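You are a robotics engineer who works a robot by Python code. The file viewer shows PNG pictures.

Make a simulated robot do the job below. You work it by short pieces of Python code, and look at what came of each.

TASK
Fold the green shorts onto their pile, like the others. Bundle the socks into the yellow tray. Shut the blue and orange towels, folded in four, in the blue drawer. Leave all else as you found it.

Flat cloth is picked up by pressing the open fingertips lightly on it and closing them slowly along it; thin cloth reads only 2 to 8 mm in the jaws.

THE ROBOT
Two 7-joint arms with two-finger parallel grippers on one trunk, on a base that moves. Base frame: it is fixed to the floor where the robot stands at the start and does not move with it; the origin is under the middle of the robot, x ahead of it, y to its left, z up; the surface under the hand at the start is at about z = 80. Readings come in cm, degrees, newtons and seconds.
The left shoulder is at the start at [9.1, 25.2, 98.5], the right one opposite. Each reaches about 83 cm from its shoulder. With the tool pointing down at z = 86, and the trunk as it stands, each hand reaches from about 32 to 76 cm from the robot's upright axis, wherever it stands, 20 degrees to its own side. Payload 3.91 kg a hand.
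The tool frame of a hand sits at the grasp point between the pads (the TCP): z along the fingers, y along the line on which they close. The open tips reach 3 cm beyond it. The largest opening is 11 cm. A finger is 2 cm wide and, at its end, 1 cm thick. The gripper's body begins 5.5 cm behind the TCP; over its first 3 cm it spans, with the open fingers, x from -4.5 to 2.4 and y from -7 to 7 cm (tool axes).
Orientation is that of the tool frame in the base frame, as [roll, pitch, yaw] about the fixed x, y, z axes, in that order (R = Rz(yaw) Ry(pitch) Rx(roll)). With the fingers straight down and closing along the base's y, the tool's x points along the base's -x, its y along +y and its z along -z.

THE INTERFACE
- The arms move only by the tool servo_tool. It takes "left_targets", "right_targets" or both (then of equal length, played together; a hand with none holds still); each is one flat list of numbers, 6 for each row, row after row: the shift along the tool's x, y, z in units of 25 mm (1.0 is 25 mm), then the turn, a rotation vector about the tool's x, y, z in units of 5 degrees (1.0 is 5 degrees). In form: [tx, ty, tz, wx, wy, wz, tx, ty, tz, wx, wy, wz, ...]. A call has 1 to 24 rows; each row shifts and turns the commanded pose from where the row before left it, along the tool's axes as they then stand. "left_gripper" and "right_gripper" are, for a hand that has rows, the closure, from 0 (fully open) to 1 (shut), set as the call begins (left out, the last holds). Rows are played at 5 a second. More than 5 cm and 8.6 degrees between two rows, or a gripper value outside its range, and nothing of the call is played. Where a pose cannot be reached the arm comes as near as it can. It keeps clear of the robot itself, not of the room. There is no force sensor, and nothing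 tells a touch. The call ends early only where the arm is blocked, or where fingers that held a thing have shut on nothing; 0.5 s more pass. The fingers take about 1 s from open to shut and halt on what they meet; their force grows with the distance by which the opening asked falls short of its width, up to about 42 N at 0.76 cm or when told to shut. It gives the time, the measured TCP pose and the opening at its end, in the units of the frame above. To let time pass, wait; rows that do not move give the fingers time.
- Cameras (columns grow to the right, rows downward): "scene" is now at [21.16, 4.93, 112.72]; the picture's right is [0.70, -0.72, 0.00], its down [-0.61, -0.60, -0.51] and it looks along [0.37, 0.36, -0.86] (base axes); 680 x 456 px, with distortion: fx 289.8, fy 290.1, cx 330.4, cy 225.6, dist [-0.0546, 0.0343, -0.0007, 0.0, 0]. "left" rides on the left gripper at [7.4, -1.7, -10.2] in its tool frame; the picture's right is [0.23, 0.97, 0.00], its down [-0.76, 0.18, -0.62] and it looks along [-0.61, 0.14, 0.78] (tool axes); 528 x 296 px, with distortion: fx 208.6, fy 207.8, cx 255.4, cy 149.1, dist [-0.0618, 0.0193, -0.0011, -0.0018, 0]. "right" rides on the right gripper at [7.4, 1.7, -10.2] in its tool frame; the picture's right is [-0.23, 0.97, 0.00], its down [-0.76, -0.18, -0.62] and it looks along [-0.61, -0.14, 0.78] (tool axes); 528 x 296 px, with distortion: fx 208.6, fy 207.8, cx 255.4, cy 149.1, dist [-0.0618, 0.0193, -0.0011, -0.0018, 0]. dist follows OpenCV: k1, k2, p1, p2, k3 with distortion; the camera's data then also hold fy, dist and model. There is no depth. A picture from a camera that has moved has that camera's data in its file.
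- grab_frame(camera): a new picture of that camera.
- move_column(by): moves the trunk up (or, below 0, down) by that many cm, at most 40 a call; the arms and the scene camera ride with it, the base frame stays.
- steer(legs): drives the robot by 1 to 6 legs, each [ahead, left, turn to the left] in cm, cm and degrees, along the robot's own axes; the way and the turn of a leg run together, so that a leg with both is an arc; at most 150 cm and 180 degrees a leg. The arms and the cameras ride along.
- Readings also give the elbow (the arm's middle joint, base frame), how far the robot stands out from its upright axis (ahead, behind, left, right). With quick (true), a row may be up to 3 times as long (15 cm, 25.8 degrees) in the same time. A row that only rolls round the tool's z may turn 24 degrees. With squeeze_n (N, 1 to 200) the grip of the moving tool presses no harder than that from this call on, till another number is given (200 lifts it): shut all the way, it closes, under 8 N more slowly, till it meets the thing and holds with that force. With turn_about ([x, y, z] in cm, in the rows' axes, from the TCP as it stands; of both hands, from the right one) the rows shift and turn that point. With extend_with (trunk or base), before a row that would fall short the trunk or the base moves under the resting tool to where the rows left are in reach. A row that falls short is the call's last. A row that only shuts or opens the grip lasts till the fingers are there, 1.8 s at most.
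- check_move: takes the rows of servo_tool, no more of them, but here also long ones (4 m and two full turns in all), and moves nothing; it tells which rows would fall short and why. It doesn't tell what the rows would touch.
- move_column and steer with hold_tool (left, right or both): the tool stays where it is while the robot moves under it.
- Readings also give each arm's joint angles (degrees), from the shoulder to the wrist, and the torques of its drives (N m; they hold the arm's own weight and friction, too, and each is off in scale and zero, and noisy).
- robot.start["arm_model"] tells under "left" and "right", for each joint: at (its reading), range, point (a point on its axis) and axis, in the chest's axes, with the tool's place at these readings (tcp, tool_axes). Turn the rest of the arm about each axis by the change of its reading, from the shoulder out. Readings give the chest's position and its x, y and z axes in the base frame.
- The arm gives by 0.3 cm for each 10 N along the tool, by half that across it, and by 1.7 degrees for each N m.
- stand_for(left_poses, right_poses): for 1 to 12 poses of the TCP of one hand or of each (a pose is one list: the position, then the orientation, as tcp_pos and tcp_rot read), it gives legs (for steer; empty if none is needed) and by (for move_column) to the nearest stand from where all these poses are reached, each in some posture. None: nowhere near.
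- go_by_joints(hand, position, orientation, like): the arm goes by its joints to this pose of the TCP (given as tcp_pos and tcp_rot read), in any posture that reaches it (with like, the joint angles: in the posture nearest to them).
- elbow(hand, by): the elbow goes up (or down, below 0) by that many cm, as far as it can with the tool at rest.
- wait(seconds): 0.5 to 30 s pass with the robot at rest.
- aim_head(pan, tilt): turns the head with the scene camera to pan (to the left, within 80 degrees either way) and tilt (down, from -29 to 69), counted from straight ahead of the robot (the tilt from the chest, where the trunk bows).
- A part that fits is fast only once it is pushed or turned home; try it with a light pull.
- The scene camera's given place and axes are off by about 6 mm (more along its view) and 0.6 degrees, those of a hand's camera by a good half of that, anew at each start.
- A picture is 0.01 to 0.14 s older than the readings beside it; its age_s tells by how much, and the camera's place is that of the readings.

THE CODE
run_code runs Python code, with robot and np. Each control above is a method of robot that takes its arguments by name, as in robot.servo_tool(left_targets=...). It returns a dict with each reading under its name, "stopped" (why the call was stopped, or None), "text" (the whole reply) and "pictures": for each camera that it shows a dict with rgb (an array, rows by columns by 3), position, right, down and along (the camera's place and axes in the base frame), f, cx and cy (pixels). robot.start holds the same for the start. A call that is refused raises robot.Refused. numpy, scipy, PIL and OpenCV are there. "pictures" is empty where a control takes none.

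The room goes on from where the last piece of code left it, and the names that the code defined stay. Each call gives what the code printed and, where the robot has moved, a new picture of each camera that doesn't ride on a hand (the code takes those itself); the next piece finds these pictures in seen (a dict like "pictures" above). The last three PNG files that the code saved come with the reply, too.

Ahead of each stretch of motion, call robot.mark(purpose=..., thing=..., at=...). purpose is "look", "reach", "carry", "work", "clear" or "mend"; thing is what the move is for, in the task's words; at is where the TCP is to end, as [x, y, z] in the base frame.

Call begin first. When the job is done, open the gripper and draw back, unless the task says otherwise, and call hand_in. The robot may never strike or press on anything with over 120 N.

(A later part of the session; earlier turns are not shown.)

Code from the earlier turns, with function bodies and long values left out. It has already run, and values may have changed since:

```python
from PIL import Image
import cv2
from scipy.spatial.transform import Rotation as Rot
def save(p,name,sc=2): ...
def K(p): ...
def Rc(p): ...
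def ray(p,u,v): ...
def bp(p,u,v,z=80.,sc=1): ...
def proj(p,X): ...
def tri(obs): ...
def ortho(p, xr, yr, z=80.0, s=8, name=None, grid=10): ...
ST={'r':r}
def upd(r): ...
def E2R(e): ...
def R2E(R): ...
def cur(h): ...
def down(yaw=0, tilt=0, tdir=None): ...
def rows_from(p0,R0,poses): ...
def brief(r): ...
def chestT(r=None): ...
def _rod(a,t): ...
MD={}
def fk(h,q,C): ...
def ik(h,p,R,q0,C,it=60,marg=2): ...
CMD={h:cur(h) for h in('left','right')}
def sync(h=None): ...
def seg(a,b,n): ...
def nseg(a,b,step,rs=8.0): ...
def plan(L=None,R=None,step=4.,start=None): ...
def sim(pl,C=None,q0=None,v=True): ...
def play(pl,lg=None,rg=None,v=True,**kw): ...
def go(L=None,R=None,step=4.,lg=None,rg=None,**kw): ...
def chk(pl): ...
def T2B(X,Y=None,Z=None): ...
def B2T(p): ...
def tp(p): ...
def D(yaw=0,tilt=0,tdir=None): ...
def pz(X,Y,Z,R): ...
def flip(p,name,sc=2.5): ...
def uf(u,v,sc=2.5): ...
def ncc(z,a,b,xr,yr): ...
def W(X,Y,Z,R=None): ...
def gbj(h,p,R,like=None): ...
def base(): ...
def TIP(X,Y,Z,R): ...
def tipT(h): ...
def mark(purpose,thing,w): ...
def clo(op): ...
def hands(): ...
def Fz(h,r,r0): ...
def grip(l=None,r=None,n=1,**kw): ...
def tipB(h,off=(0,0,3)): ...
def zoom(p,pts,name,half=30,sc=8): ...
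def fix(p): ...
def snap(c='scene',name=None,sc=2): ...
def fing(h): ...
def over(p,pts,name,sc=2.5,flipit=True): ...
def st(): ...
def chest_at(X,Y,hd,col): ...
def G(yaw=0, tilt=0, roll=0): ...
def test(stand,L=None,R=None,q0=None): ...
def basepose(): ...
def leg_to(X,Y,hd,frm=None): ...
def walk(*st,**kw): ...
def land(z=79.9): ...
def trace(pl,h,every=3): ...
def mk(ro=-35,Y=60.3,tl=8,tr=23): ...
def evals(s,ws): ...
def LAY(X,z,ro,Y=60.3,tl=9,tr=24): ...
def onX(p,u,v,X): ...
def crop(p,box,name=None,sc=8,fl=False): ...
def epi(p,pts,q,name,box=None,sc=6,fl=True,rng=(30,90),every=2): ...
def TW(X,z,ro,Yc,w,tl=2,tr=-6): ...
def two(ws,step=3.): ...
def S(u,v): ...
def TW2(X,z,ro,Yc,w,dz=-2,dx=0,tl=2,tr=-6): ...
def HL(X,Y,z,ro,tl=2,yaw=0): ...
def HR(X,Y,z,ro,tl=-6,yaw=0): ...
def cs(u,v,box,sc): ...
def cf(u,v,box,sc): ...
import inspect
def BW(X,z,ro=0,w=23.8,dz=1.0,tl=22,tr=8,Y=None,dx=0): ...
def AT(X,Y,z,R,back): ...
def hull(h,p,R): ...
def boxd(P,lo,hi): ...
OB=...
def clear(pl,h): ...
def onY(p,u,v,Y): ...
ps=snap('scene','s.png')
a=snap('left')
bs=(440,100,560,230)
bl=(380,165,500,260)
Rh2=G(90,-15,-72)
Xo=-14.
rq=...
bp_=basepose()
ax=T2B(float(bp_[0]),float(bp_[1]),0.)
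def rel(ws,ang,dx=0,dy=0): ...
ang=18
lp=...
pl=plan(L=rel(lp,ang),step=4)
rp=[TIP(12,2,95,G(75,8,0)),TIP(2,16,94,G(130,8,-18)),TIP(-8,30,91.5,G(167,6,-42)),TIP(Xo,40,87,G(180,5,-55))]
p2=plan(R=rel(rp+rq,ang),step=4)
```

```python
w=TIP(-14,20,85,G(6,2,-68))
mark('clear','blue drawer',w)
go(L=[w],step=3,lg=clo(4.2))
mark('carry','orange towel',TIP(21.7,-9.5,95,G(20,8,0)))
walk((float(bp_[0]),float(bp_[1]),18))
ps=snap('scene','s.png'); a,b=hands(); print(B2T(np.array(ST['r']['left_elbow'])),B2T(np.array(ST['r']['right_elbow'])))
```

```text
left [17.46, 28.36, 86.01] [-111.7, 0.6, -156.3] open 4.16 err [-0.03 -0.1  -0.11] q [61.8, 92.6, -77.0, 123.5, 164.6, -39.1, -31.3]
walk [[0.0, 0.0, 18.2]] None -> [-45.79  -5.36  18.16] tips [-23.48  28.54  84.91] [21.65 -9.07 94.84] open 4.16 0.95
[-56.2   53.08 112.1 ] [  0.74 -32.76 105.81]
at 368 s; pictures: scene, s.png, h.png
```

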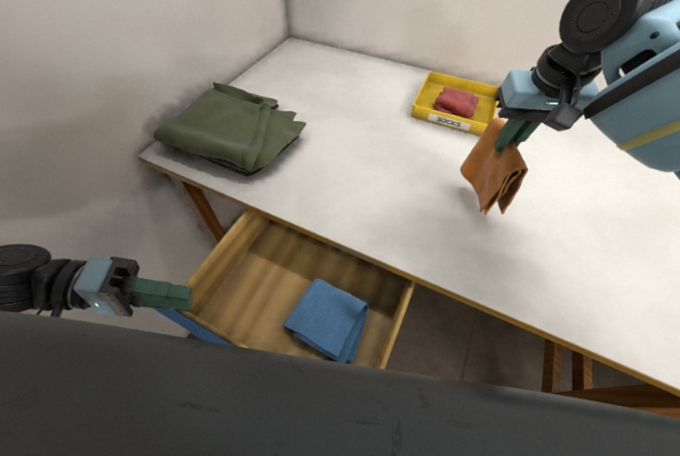

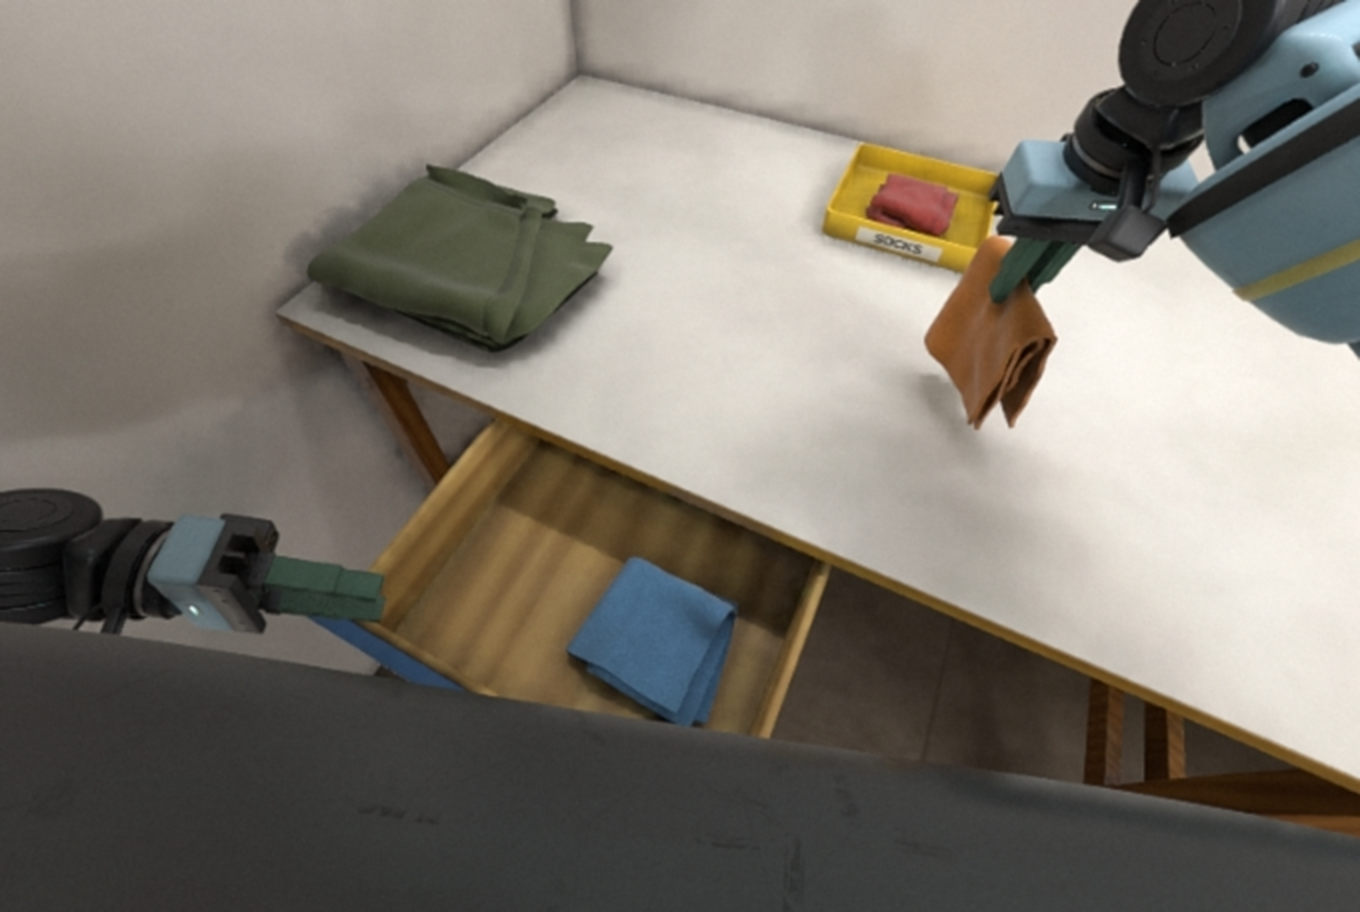

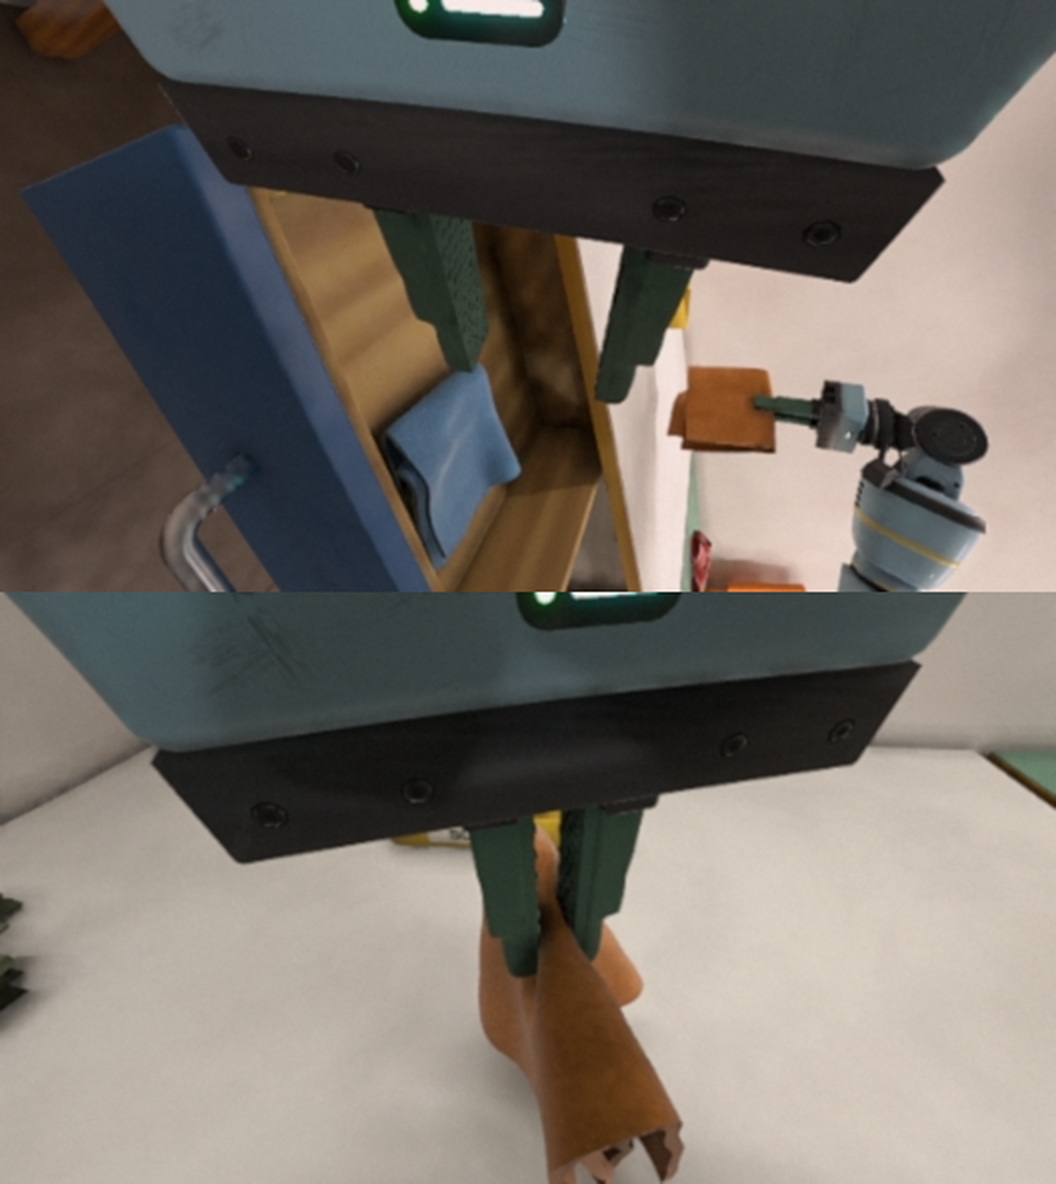

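```python
print([B2T(bp(ps,*S(u,v),76.)) for u,v in[(385,626),(492,692),(500,420),(380,565)]])
OB['front']=((-26.8,-5,64.5),(-23.5,38,77))
C=chestT(); q0=np.array(ST['r']['left_joint angles'])
pre=AT(-30.5,16.4,70.7,Rh2,-3.0)
q1,e,er,pts=ik('left',pre[0],pre[1],[35,65,-90,122,115,60,20],C,it=200); print(q1.round(),e,er,B2T(pts[3]))
```

```text
[array([-23.81,  31.88,  76.  ]), array([-24.15,  19.66,  76.  ]), array([ 0.71, 36.11, 76.  ]), array([-19.33,  36.4 ,  76.  ])]
[ 26.  64. -99. 124.  84.  60.  29.] 0.0055911197184979715 0.005472838499830621 [-56.82  47.96  95.85]
at 368 s; pictures: none, as the robot has not moved
```

```python
def jpath(h,qs,n):
    out=[]
    for qa,qb,k in zip(qs[:-1],qs[1:],n):
        for i in range(1,k+1):
            p,R,pts,_=fk(h,qa+(qb-qa)*i/k,C); out.append((p,Rot.from_matrix(R)))
    return out
p0,R0,_,_=fk('left',q0,C); print('model err',p0-CMD['left'][0])
far=AT(-30.5,16.4,70.7,Rh2,-5.0)
q1,e,er,pts=ik('left',far[0],far[1],q1,C,it=200); print(q1.round())
jp=jpath('left',[q0,q1],[14])
for p,R in jp:
    P=hull('left',p,R); print(B2T(p+3*R.apply([0,0,1.])).round(1),R.apply([0,0,1.]).round(2),{k:round(boxd(P,*OB[k]),1) for k in('front','bar','wl')})
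```

```text
model err [-0.04  0.02  0.  ]
[  25.   66. -100.  125.   81.   62.   31.]
[-24.2  28.4  80.8] [ 0.62 -0.64 -0.46] {'front': np.float64(2.4), 'bar': np.float64(8.8), 'wl': np.float64(3.8)}
[-25.1  28.2  77.1] [ 0.61 -0.58 -0.54] {'front': np.float64(0.0), 'bar': np.float64(5.6), 'wl': np.float64(3.6)}
[-26.   28.   73.9] [ 0.61 -0.52 -0.6 ] {'front': np.float64(0.0), 'bar': np.float64(3.4), 'wl': np.float64(3.0)}
[-27.   27.7  71.2] [ 0.61 -0.46 -0.64] {'front': np.float64(0.0), 'bar': np.float64(1.6), 'wl': np.float64(2.5)}
[-27.9  27.3  69. ] [ 0.62 -0.4  -0.68] {'front': np.float64(0.0), 'bar': np.float64(0.9), 'wl': np.float64(3.8)}
[-28.7  26.7  67.3] [ 0.64 -0.34 -0.69] {'front': np.float64(0.5), 'bar': np.float64(1.7), 'wl': np.float64(5.2)}
[-29.5  26.   66.1] [ 0.66 -0.29 -0.69] {'front': np.float64(1.0), 'bar': np.float64(2.8), 'wl': np.float64(6.3)}
[-30.3  25.1  65.5] [ 0.7  -0.24 -0.67] {'front': np.float64(2.1), 'bar': np.float64(3.4), 'wl': np.float64(7.6)}
[-31.   24.   65.4] [ 0.74 -0.19 -0.64] {'front': np.float64(2.9), 'bar': np.float64(3.4), 'wl': np.float64(9.2)}
[-31.7  22.8  65.8] [ 0.79 -0.15 -0.6 ] {'front': np.float64(3.6), 'bar': np.float64(2.9), 'wl': np.float64(10.9)}
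[-32.4  21.4  66.7] [ 0.83 -0.12 -0.54] {'front': np.float64(4.5), 'bar': np.float64(2.0), 'wl': np.float64(12.7)}
[-33.2  20.1  68.1] [ 0.88 -0.08 -0.47] {'front': np.float64(5.4), 'bar': np.float64(1.1), 'wl': np.float64(14.7)}
[-34.1  18.8  70. ] [ 0.92 -0.04 -0.39] {'front': np.float64(6.4), 'bar': np.float64(2.0), 'wl': np.float64(16.9)}
[-35.1  17.7  72.2] [ 0.95 -0.   -0.3 ] {'front': np.float64(7.6), 'bar': np.float64(3.8), 'wl': np.float64(19.1)}
at 368 s; pictures: none, as the robot has not moved
```

```python
from scipy.optimize import minimize
N=6; rg=MD['left']['rg']
hp=np.array([[x,y,z] for x in(-4.5,2.4) for y in(-7,0,7) for z in(-5.5,-11)]+[[7.4+a_,-1.7+b_,-10.2] for a_ in(-2,2) for b_ in(-2,2)]+[[x,y,3] for x in(-1,1) for y in(-3,0,3)])
M0=T2B(0.,0.,0.); Mx=np.array([T2B(1.,0.,0.)-M0,T2B(0.,1.,0.)-M0,[0,0,1.]])
def toT(P): return (P-M0)@Mx.T
def cost(x):
    Q=np.vstack([q0,x.reshape(N,7),q1]); c=np.sum((np.diff(Q,axis=0)*[1,1,1,1,.6,.8,.5])**2)/100
    prev=None
    for i in range(N+1):
        for t in(.5,1.):
            p,R,pts,_=fk('left',Q[i]+(Q[i+1]-Q[i])*t,C); P=toT(p+hp@R.T)
            c+=2*max(0,5-boxd(P,*OB['front']))**2+2*max(0,3.5-boxd(P,*OB['bar']))**2+2*max(0,4-boxd(P,*OB['wl']))**2
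            tip=toT(p+3*R[:,2])
            if prev is not None: c+=np.sum((tip-prev)**2)*.25
            prev=tip
    return c
x0=np.array([q0+(q1-q0)*(i+1)/(N+1) for i in range(N)]); x0[:,0]-=10; x0[:,1]+=15
res=minimize(cost,x0.ravel(),method='L-BFGS-B',bounds=[(lo+3,hi-3) for lo,hi in rg]*N,options=dict(maxiter=60,eps=1e-2))
Q=np.vstack([q0,res.x.reshape(N,7),q1]); print(Q.round())
jp=jpath('left',list(Q),[2]*(N+1))
for p,R in jp:
    P=hull('left',p,R); print(B2T(p+3*R.apply([0,0,1.])).round(1),R.apply([0,0,1.]).round(2),{k:round(float(boxd(P,*OB[k])),1) for k in('front','bar','wl')})
pl=plan(L=jp,step=4); print(len(pl['left'])); chk(pl)
```

```text
[[  62.   93.  -77.  124.  164.  -39.  -31.]
 [  58.   98.  -78.  134.  151.  -33.  -22.]
 [  53.   98.  -81.  139.  140.  -22.  -12.]
 [  48.   95.  -85.  141.  125.   -8.   -5.]
 [  41.   90.  -90.  141.  111.    9.    3.]
 [  34.   84.  -95.  139.   99.   28.   12.]
 [  29.   76.  -98.  133.   89.   45.   22.]
 [  25.   66. -100.  125.   81.   62.   31.]]
[-26.5  26.7  84.3] [ 0.57 -0.7  -0.43] {'front': 4.6, 'bar': 11.7, 'wl': 6.0}
[-29.4  24.9  84.2] [ 0.52 -0.7  -0.48] {'front': 5.6, 'bar': 11.4, 'wl': 7.5}
[-30.6  24.   82.5] [ 0.52 -0.67 -0.53] {'front': 5.3, 'bar': 9.7, 'wl': 7.9}
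[-31.8  23.1  81.2] [ 0.52 -0.64 -0.57] {'front': 5.4, 'bar': 8.5, 'wl': 8.9}
[-32.4  22.4  79.2] [ 0.54 -0.59 -0.6 ] {'front': 5.4, 'bar': 6.6, 'wl': 9.5}
[-32.9  21.6  77.9] [ 0.56 -0.55 -0.62] {'front': 5.1, 'bar': 5.5, 'wl': 10.3}
[-33.4  21.   76.3] [ 0.61 -0.49 -0.62] {'front': 5.2, 'bar': 4.2, 'wl': 11.6}
[-33.9  20.3  75.4] [ 0.66 -0.44 -0.61] {'front': 5.7, 'bar': 3.8, 'wl': 13.0}
[-34.1  19.8  74.4] [ 0.71 -0.37 -0.59] {'front': 6.0, 'bar': 3.4, 'wl': 13.9}
[-34.5  19.2  74. ] [ 0.77 -0.31 -0.55] {'front': 6.5, 'bar': 3.6, 'wl': 15.2}
[-34.6  18.9  73.2] [ 0.83 -0.24 -0.51] {'front': 6.6, 'bar': 3.6, 'wl': 16.3}
[-35.   18.4  73. ] [ 0.88 -0.16 -0.45] {'front': 7.1, 'bar': 4.0, 'wl': 17.7}
[-34.9  18.1  72.4] [ 0.92 -0.08 -0.38] {'front': 7.2, 'bar': 3.6, 'wl': 18.1}
[-35.1  17.7  72.2] [ 0.95 -0.   -0.3 ] {'front': 7.6, 'bar': 3.8, 'wl': 19.1}
14
every row is in reach
at 371 s; pictures: scene
```

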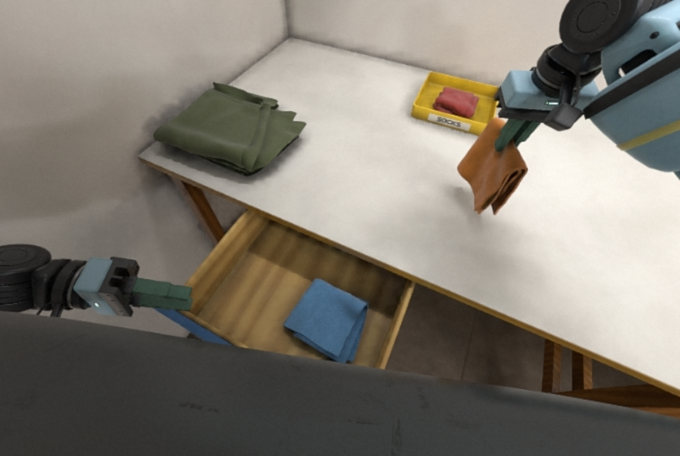

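```python
m1=TIP(13,1,95,G(72,8,0)); m2=TIP(4,13,94.5,G(122,8,-12))
pr_=seg(CMD['right'],m1,7)+seg(m1,m2,7)
both={'left':pl['left'],'right':pr_}; chk(both)
Xo=-13.6
mark('carry','orange towel',TIP(Xo,22.5,69.3,G(180,5,-41)))
r=play(both)
print(B2T(np.array(ST['r']['left_elbow'])))
if not r['stopped'] and 'short' not in r['text']:
    rp=[TIP(-7,28,92,G(163,6,-40)),TIP(Xo,40,88.5,G(180,5,-55))]
    p2=plan(R=rp,step=3.5); chk(p2); clear(p2,'right'); play(p2)
ps=snap('scene','s.png'); a,b=hands(); print(B2T(np.array(ST['r']['right_elbow'])))
```

```text
every row is in reach
left [-3.97, 18.0, 73.05] [-107.5, -4.4, -88.7] open 4.16 err [ 0.   -0.07 -0.04] q [22.8, 66.4, -98.1, 124.7, 80.3, 61.6, 30.3]
right [37.65, 23.26, 97.41] [-168.0, 7.9, -40.9] open 0.92 err [-0.06  0.02  0.  ] q [104.4, 12.8, -68.1, 93.2, 70.9, -96.4, -30.3]
[-57.89  48.15  96.79]
every row is in reach
right {'table': (12.1, 10), 'pile': (9.4, 10), 'front': (12.5, 10), 'bar': (19.0, 10), 'wl': (11.4, 10), 'wr': (23.6, 0), 'floor': (21.5, 10)}
right [14.57, 43.05, 90.08] [-125.1, 3.0, 19.8] open 0.92 err [ 0.02  0.05 -0.13] q [91.1, -12.7, -81.7, 75.6, 53.4, -41.8, -76.7]
[-7.34 -8.33 98.99]
at 378 s; pictures: scene, s.png, h.png
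```

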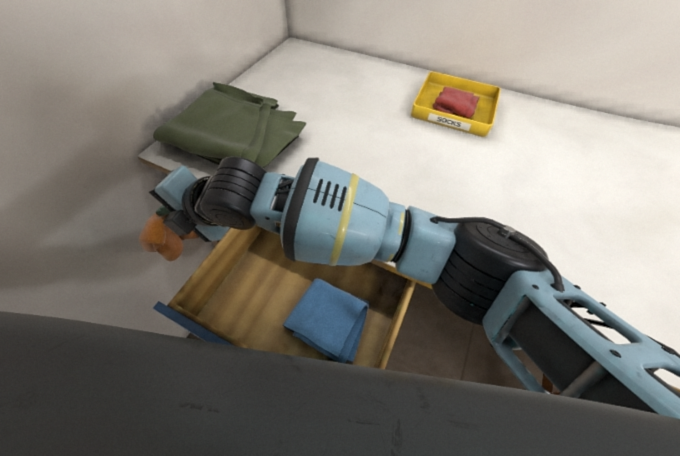

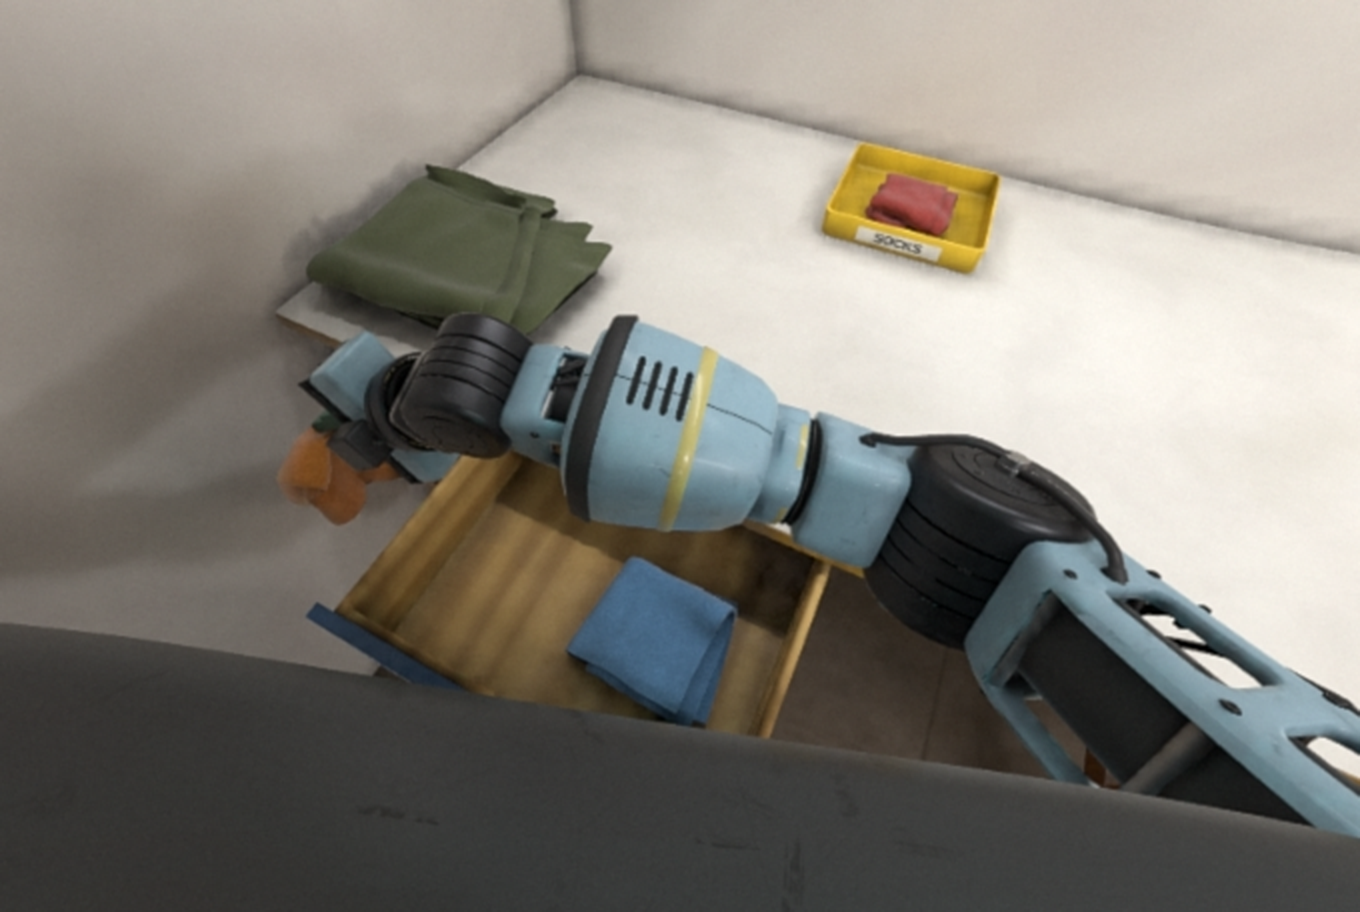

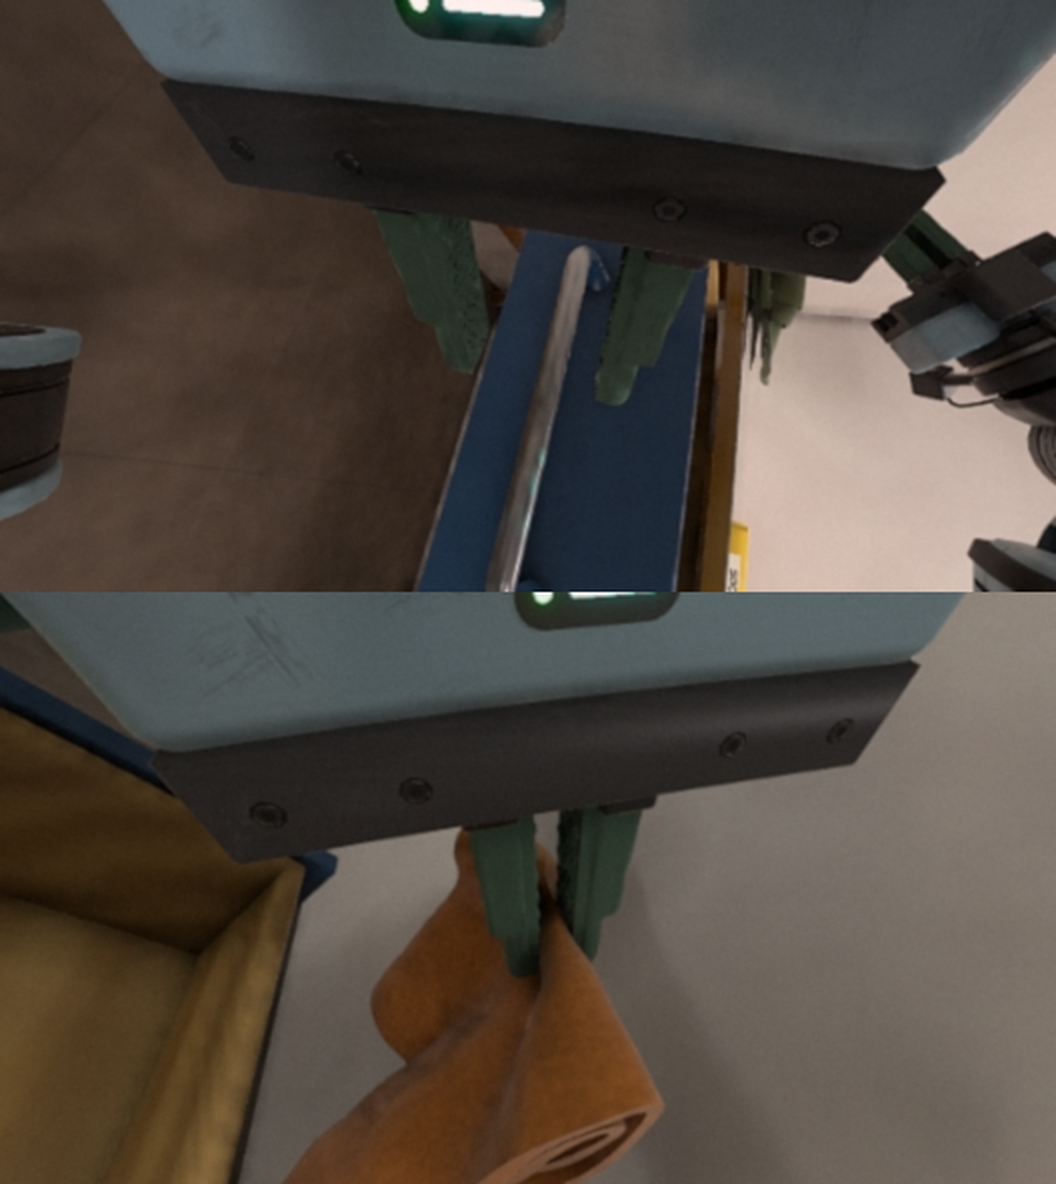

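```python
Xo=-13.8; Ro=G(180,5,-43)
rq=[TIP(Xo,39,82.7,G(180,5,-54)),TIP(Xo,34,80.3,G(180,5,-51)),TIP(Xo,29,77,G(180,5,-48)),TIP(Xo,24.8,72.8,G(180,5,-45)),TIP(Xo,22,68.7,Ro)]
p2=plan(R=rq,step=2.0); chk(p2); clear(p2,'right')
play(p2)
ps=snap('scene','s.png'); b=snap('right'); flip(b,'h.png'); print(B2T(np.array(ST['r']['right_elbow'])))
ortho(tp(ps),(-26,2),(-6,40),67,20,'o.png',5);
```

```text
every row is in reach
right {'table': (3.1, 12), 'pile': (8.3, 2), 'front': (6.0, 14), 'bar': (8.5, 14), 'wl': (3.9, 5), 'wr': (8.3, 14), 'floor': (1.6, 14)}
right [19.04, 26.06, 70.81] [-136.8, 3.7, 19.0] open 0.92 err [-0.02  0.06 -0.08] q [76.6, 11.3, -93.8, 93.1, 41.3, -39.0, -73.5]
[ -6.51 -22.68  91.01]
at 383 s; pictures: scene, s.png, h.png, o.png
```

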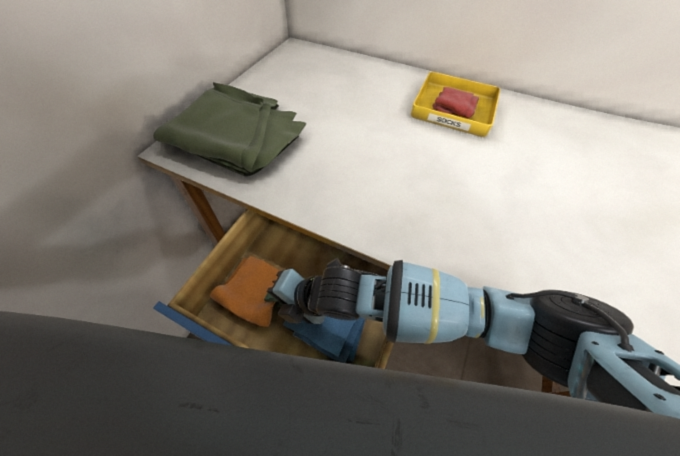

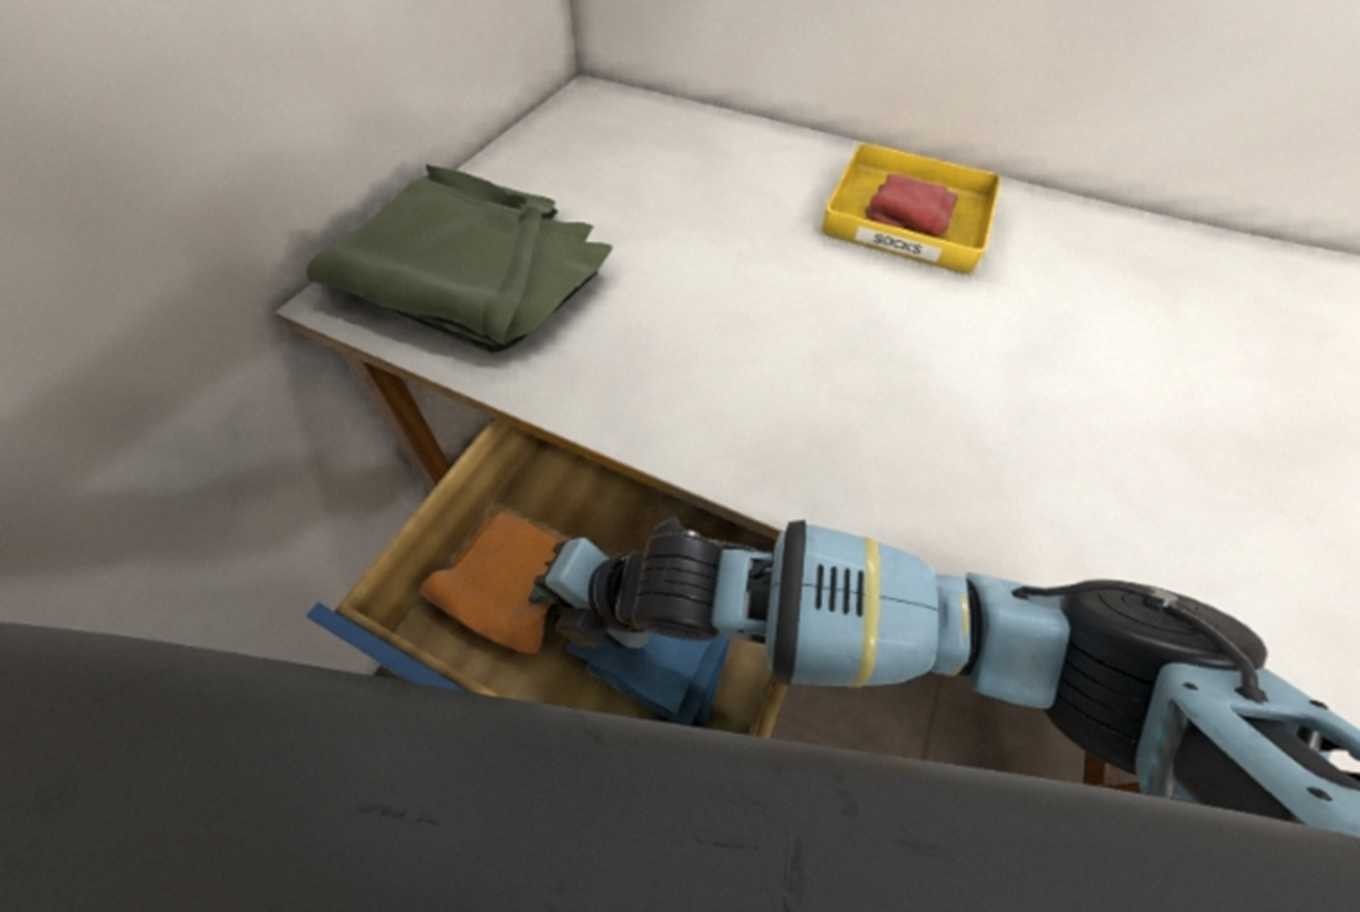

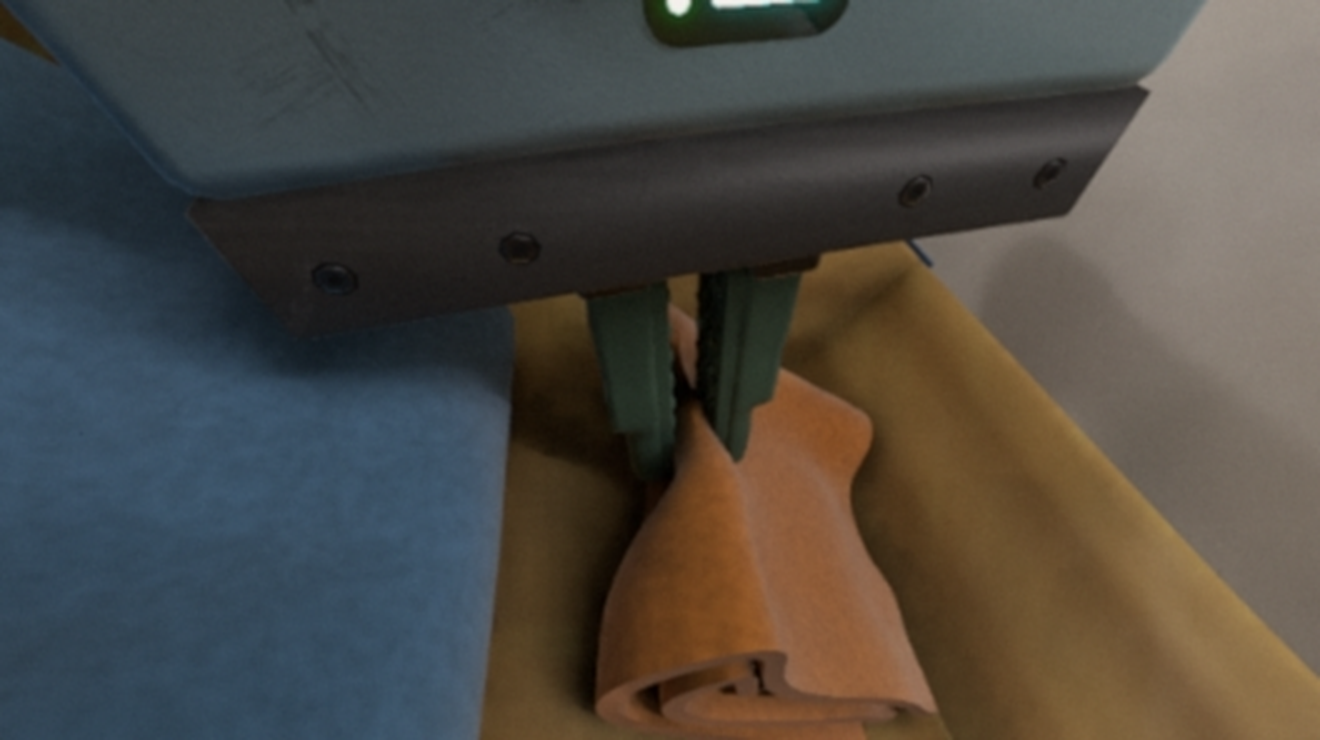

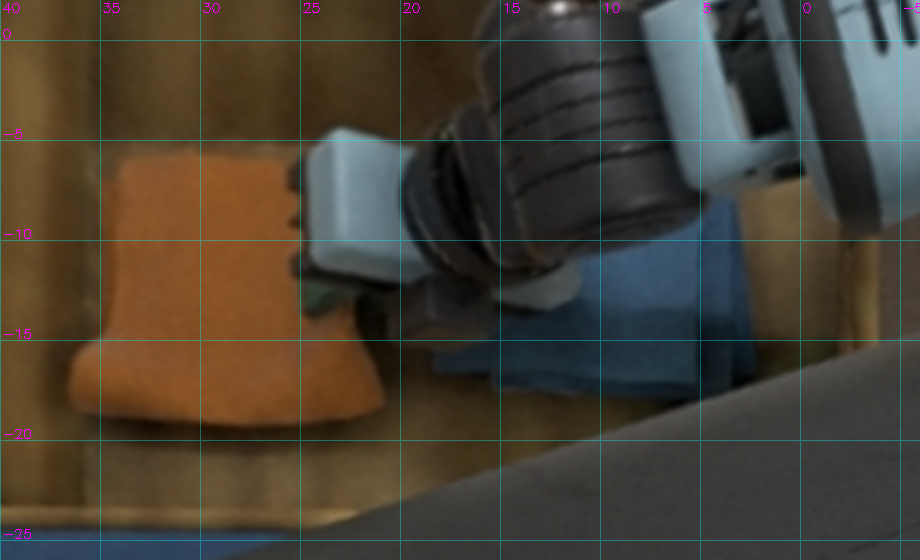

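```python
go(R=[TIP(Xo,20.8,68.7,Ro)],step=1.2,v=False)
e=[TIP(Xo,17.8,71,Ro),TIP(Xo,13,78,Ro),TIP(Xo+1,6,86,G(172,5,-40))]
pl=plan(R=e,step=2.5); clear(pl,'right')
mark('clear','orange towel',e[-1])
grip(r=clo(2.6))
play(pl)
ps=snap('scene','s.png'); b=snap('right'); flip(b,'h.png'); print(B2T(np.array(ST['r']['right_elbow'])))
ortho(tp(ps),(-26,2),(-6,40),67,20,'o.png',5);
```

```text
right {'table': (3.1, 0), 'pile': (21.1, 0), 'front': (6.0, 3), 'bar': (8.5, 0), 'wl': (15.0, 0), 'wr': (4.6, 2), 'floor': (2.8, 0)}
t 384.5 open 4.16 2.62 None
right [23.94, 10.91, 88.21] [-139.9, 3.7, 10.6] open 2.62 err [-0.07  0.04 -0.08] q [87.2, 38.7, -83.2, 138.8, 46.8, -62.8, -55.9]
[ -2.64 -37.02  99.19]
at 387 s; pictures: scene, s.png, h.png, o.png
```

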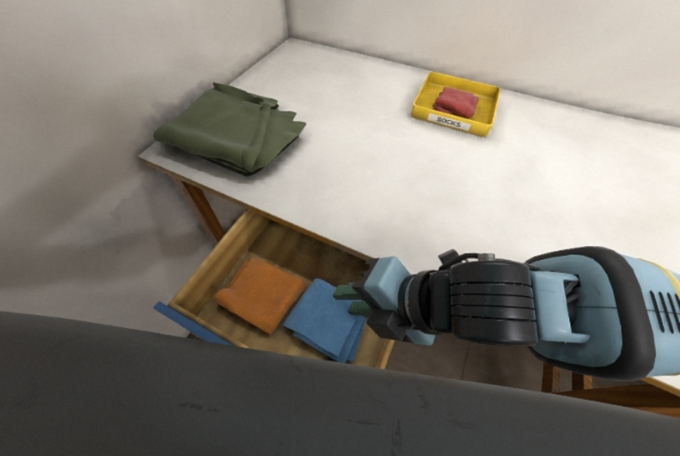

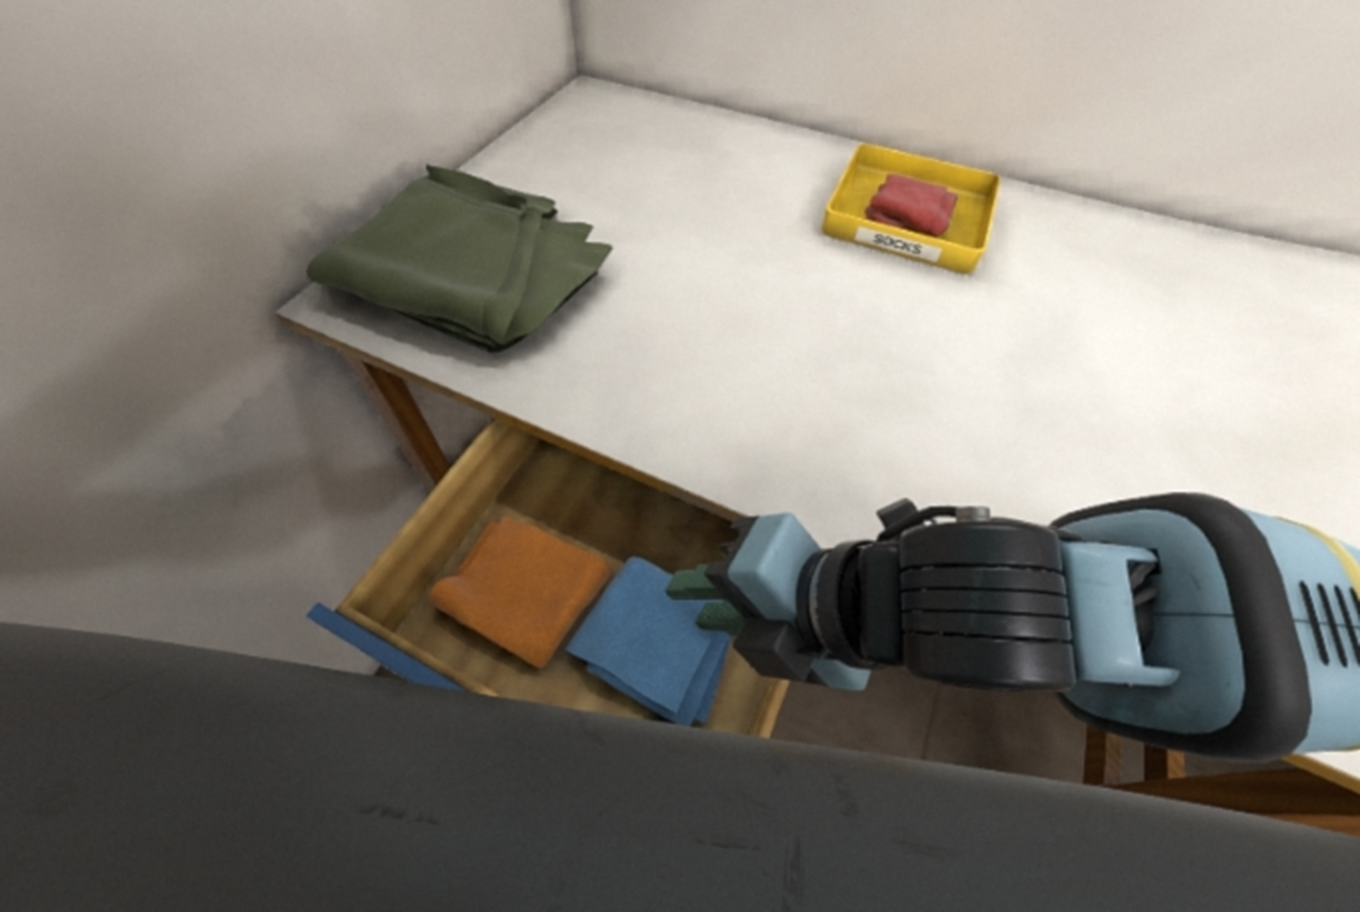

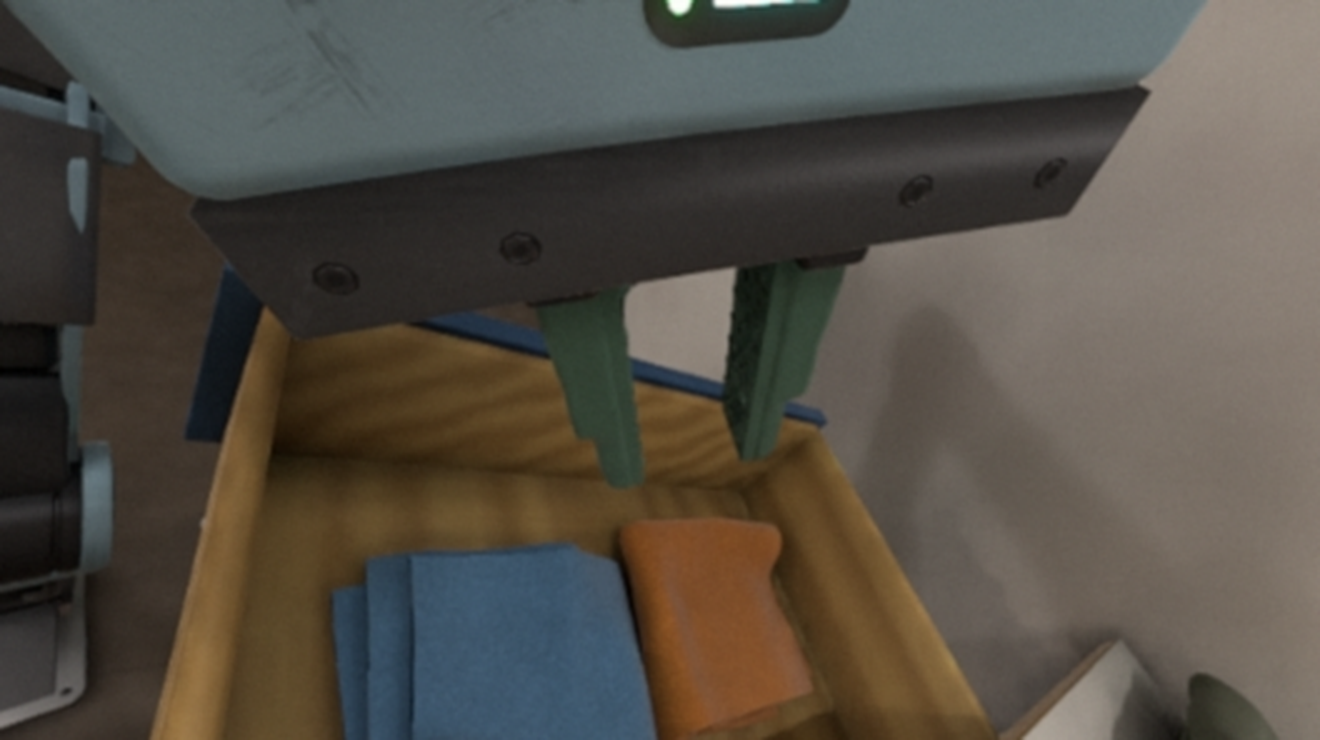

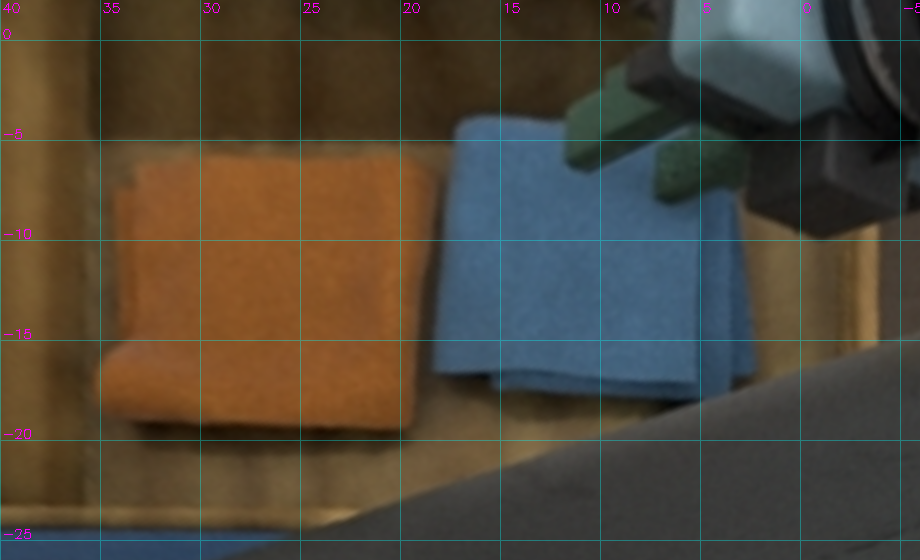

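```python
crop(ps,(140,70,320,190),'a.png',7); crop(ps,(395,60,515,145),'b.png',7); crop(ps,(195,235,385,370),'c.png',6);
```

```text
at 387 s; pictures: a.png, b.png, c.png
```

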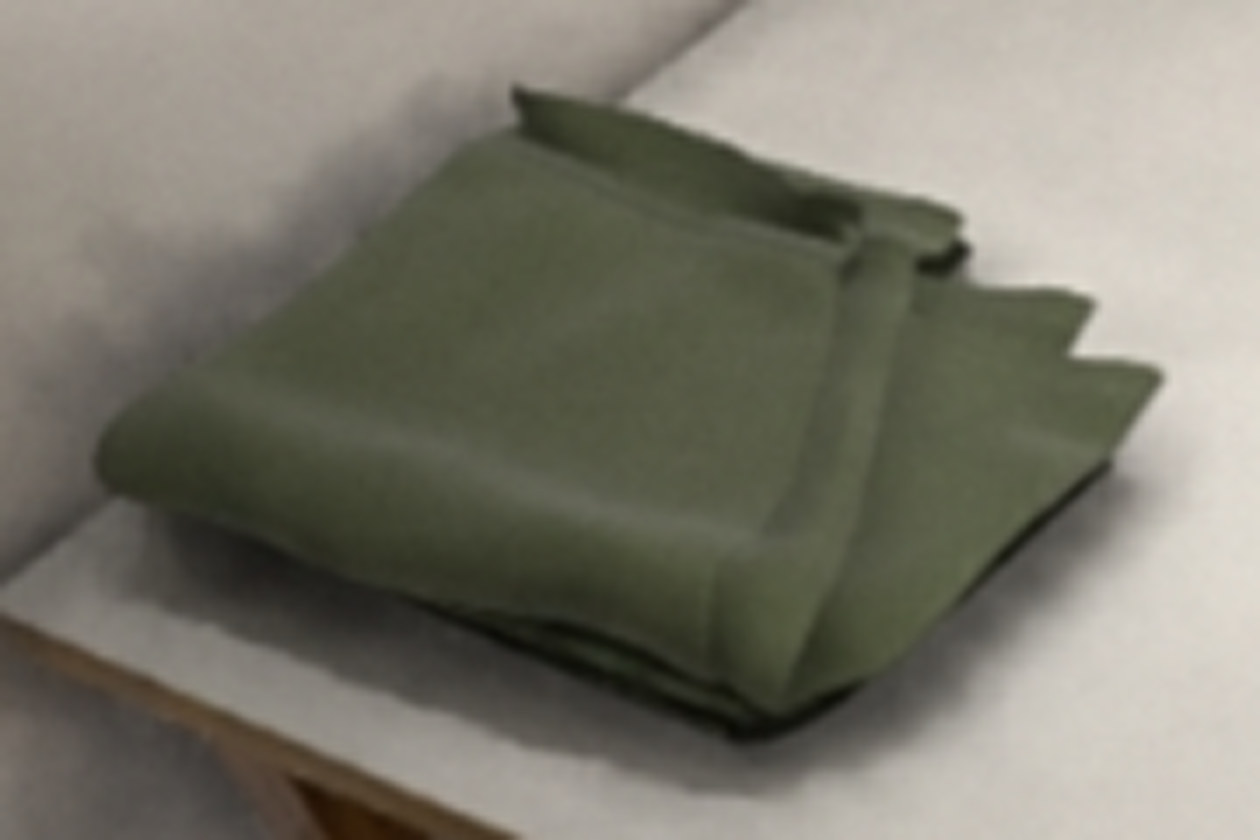

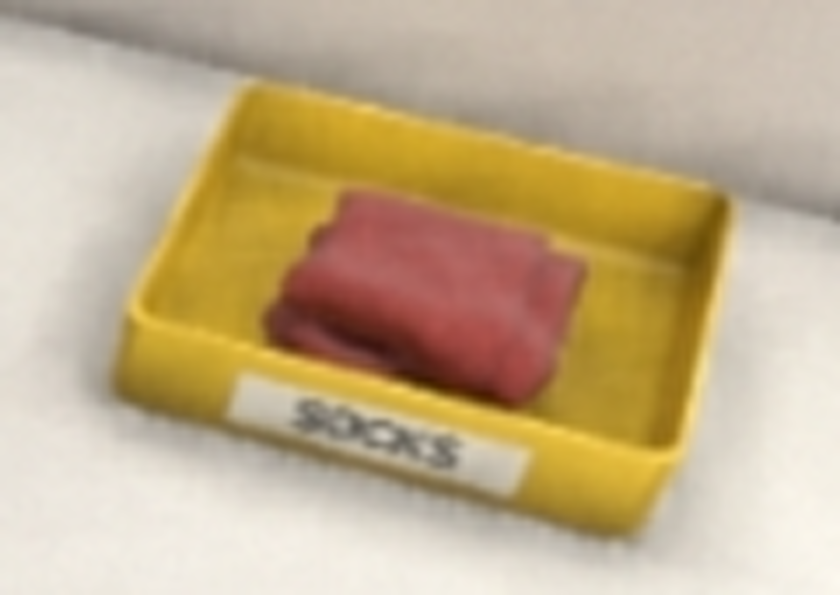

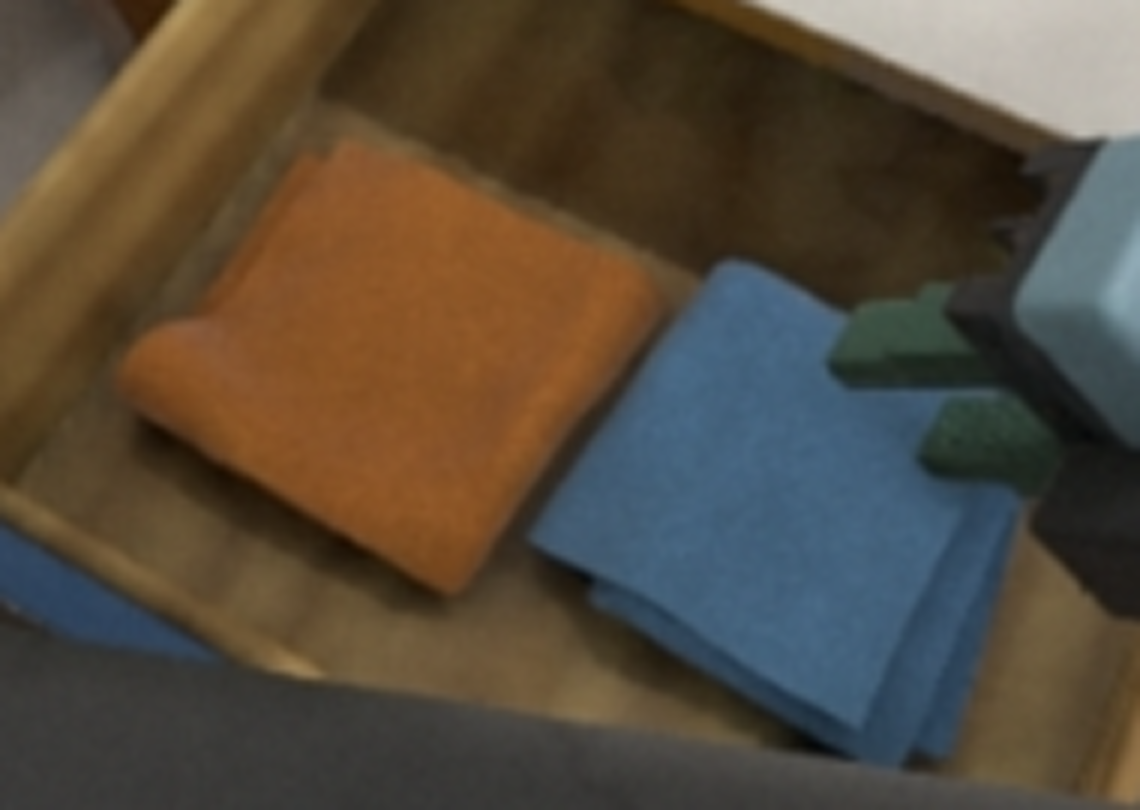

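```python
a=snap('left')
im=cv2.resize(a['rgb'],None,fx=2,fy=2,interpolation=cv2.INTER_CUBIC)
for Y in np.arange(9,24.1,2.5):
    u,v=proj(a,T2B(-30.5,float(Y),70.7)); cv2.circle(im,(int(2*u+1),int(2*v+1)),3,(255,0,255),-1)
Image.fromarray(im[::-1,::-1]).save('a.png')
pl=plan(L=[AT(-30.5,16.4,70.7,Rh2,2.0),AT(-2.8,16.4,70.7,Rh2,2.0)],step=3); chk(pl); trace(pl,'left',3)
print(B2T(np.array(a['position'])))
print([B2T(bp(ps,*S(u,v),76.8)) for u,v in[(308,612),(318,603),(440,686)]])
```

```text
every row is in reach
0 0.0 [ 25.  64. -97. 124.  84.  59.  29.] elb [-57.  48.  96.] wr [-53.  23.  78.]
3 0.0 [ 31.  58. -92. 122.  95.  52.  24.] elb [-54.  47.  93.] wr [-46.  22.  77.]
6 0.0 [ 39.  53. -87. 120. 108.  45.  19.] elb [-50.  46.  91.] wr [-38.  22.  77.]
9 0.0 [ 47.  46. -83. 113. 120.  40.  14.] elb [-46.  45.  89.] wr [-29.  22.  77.]
12 0.0 [ 56.  39. -82. 103. 129.  34.  12.] elb [-40.  43.  89.] wr [-21.  22.  77.]
[-48.44  13.81  78.31]
[array([-26.11,  38.76,  76.8 ]), array([-25.05,  38.55,  76.8 ]), array([-25.83,  23.7 ,  76.8 ])]
at 387 s; pictures: scene, a.png
```

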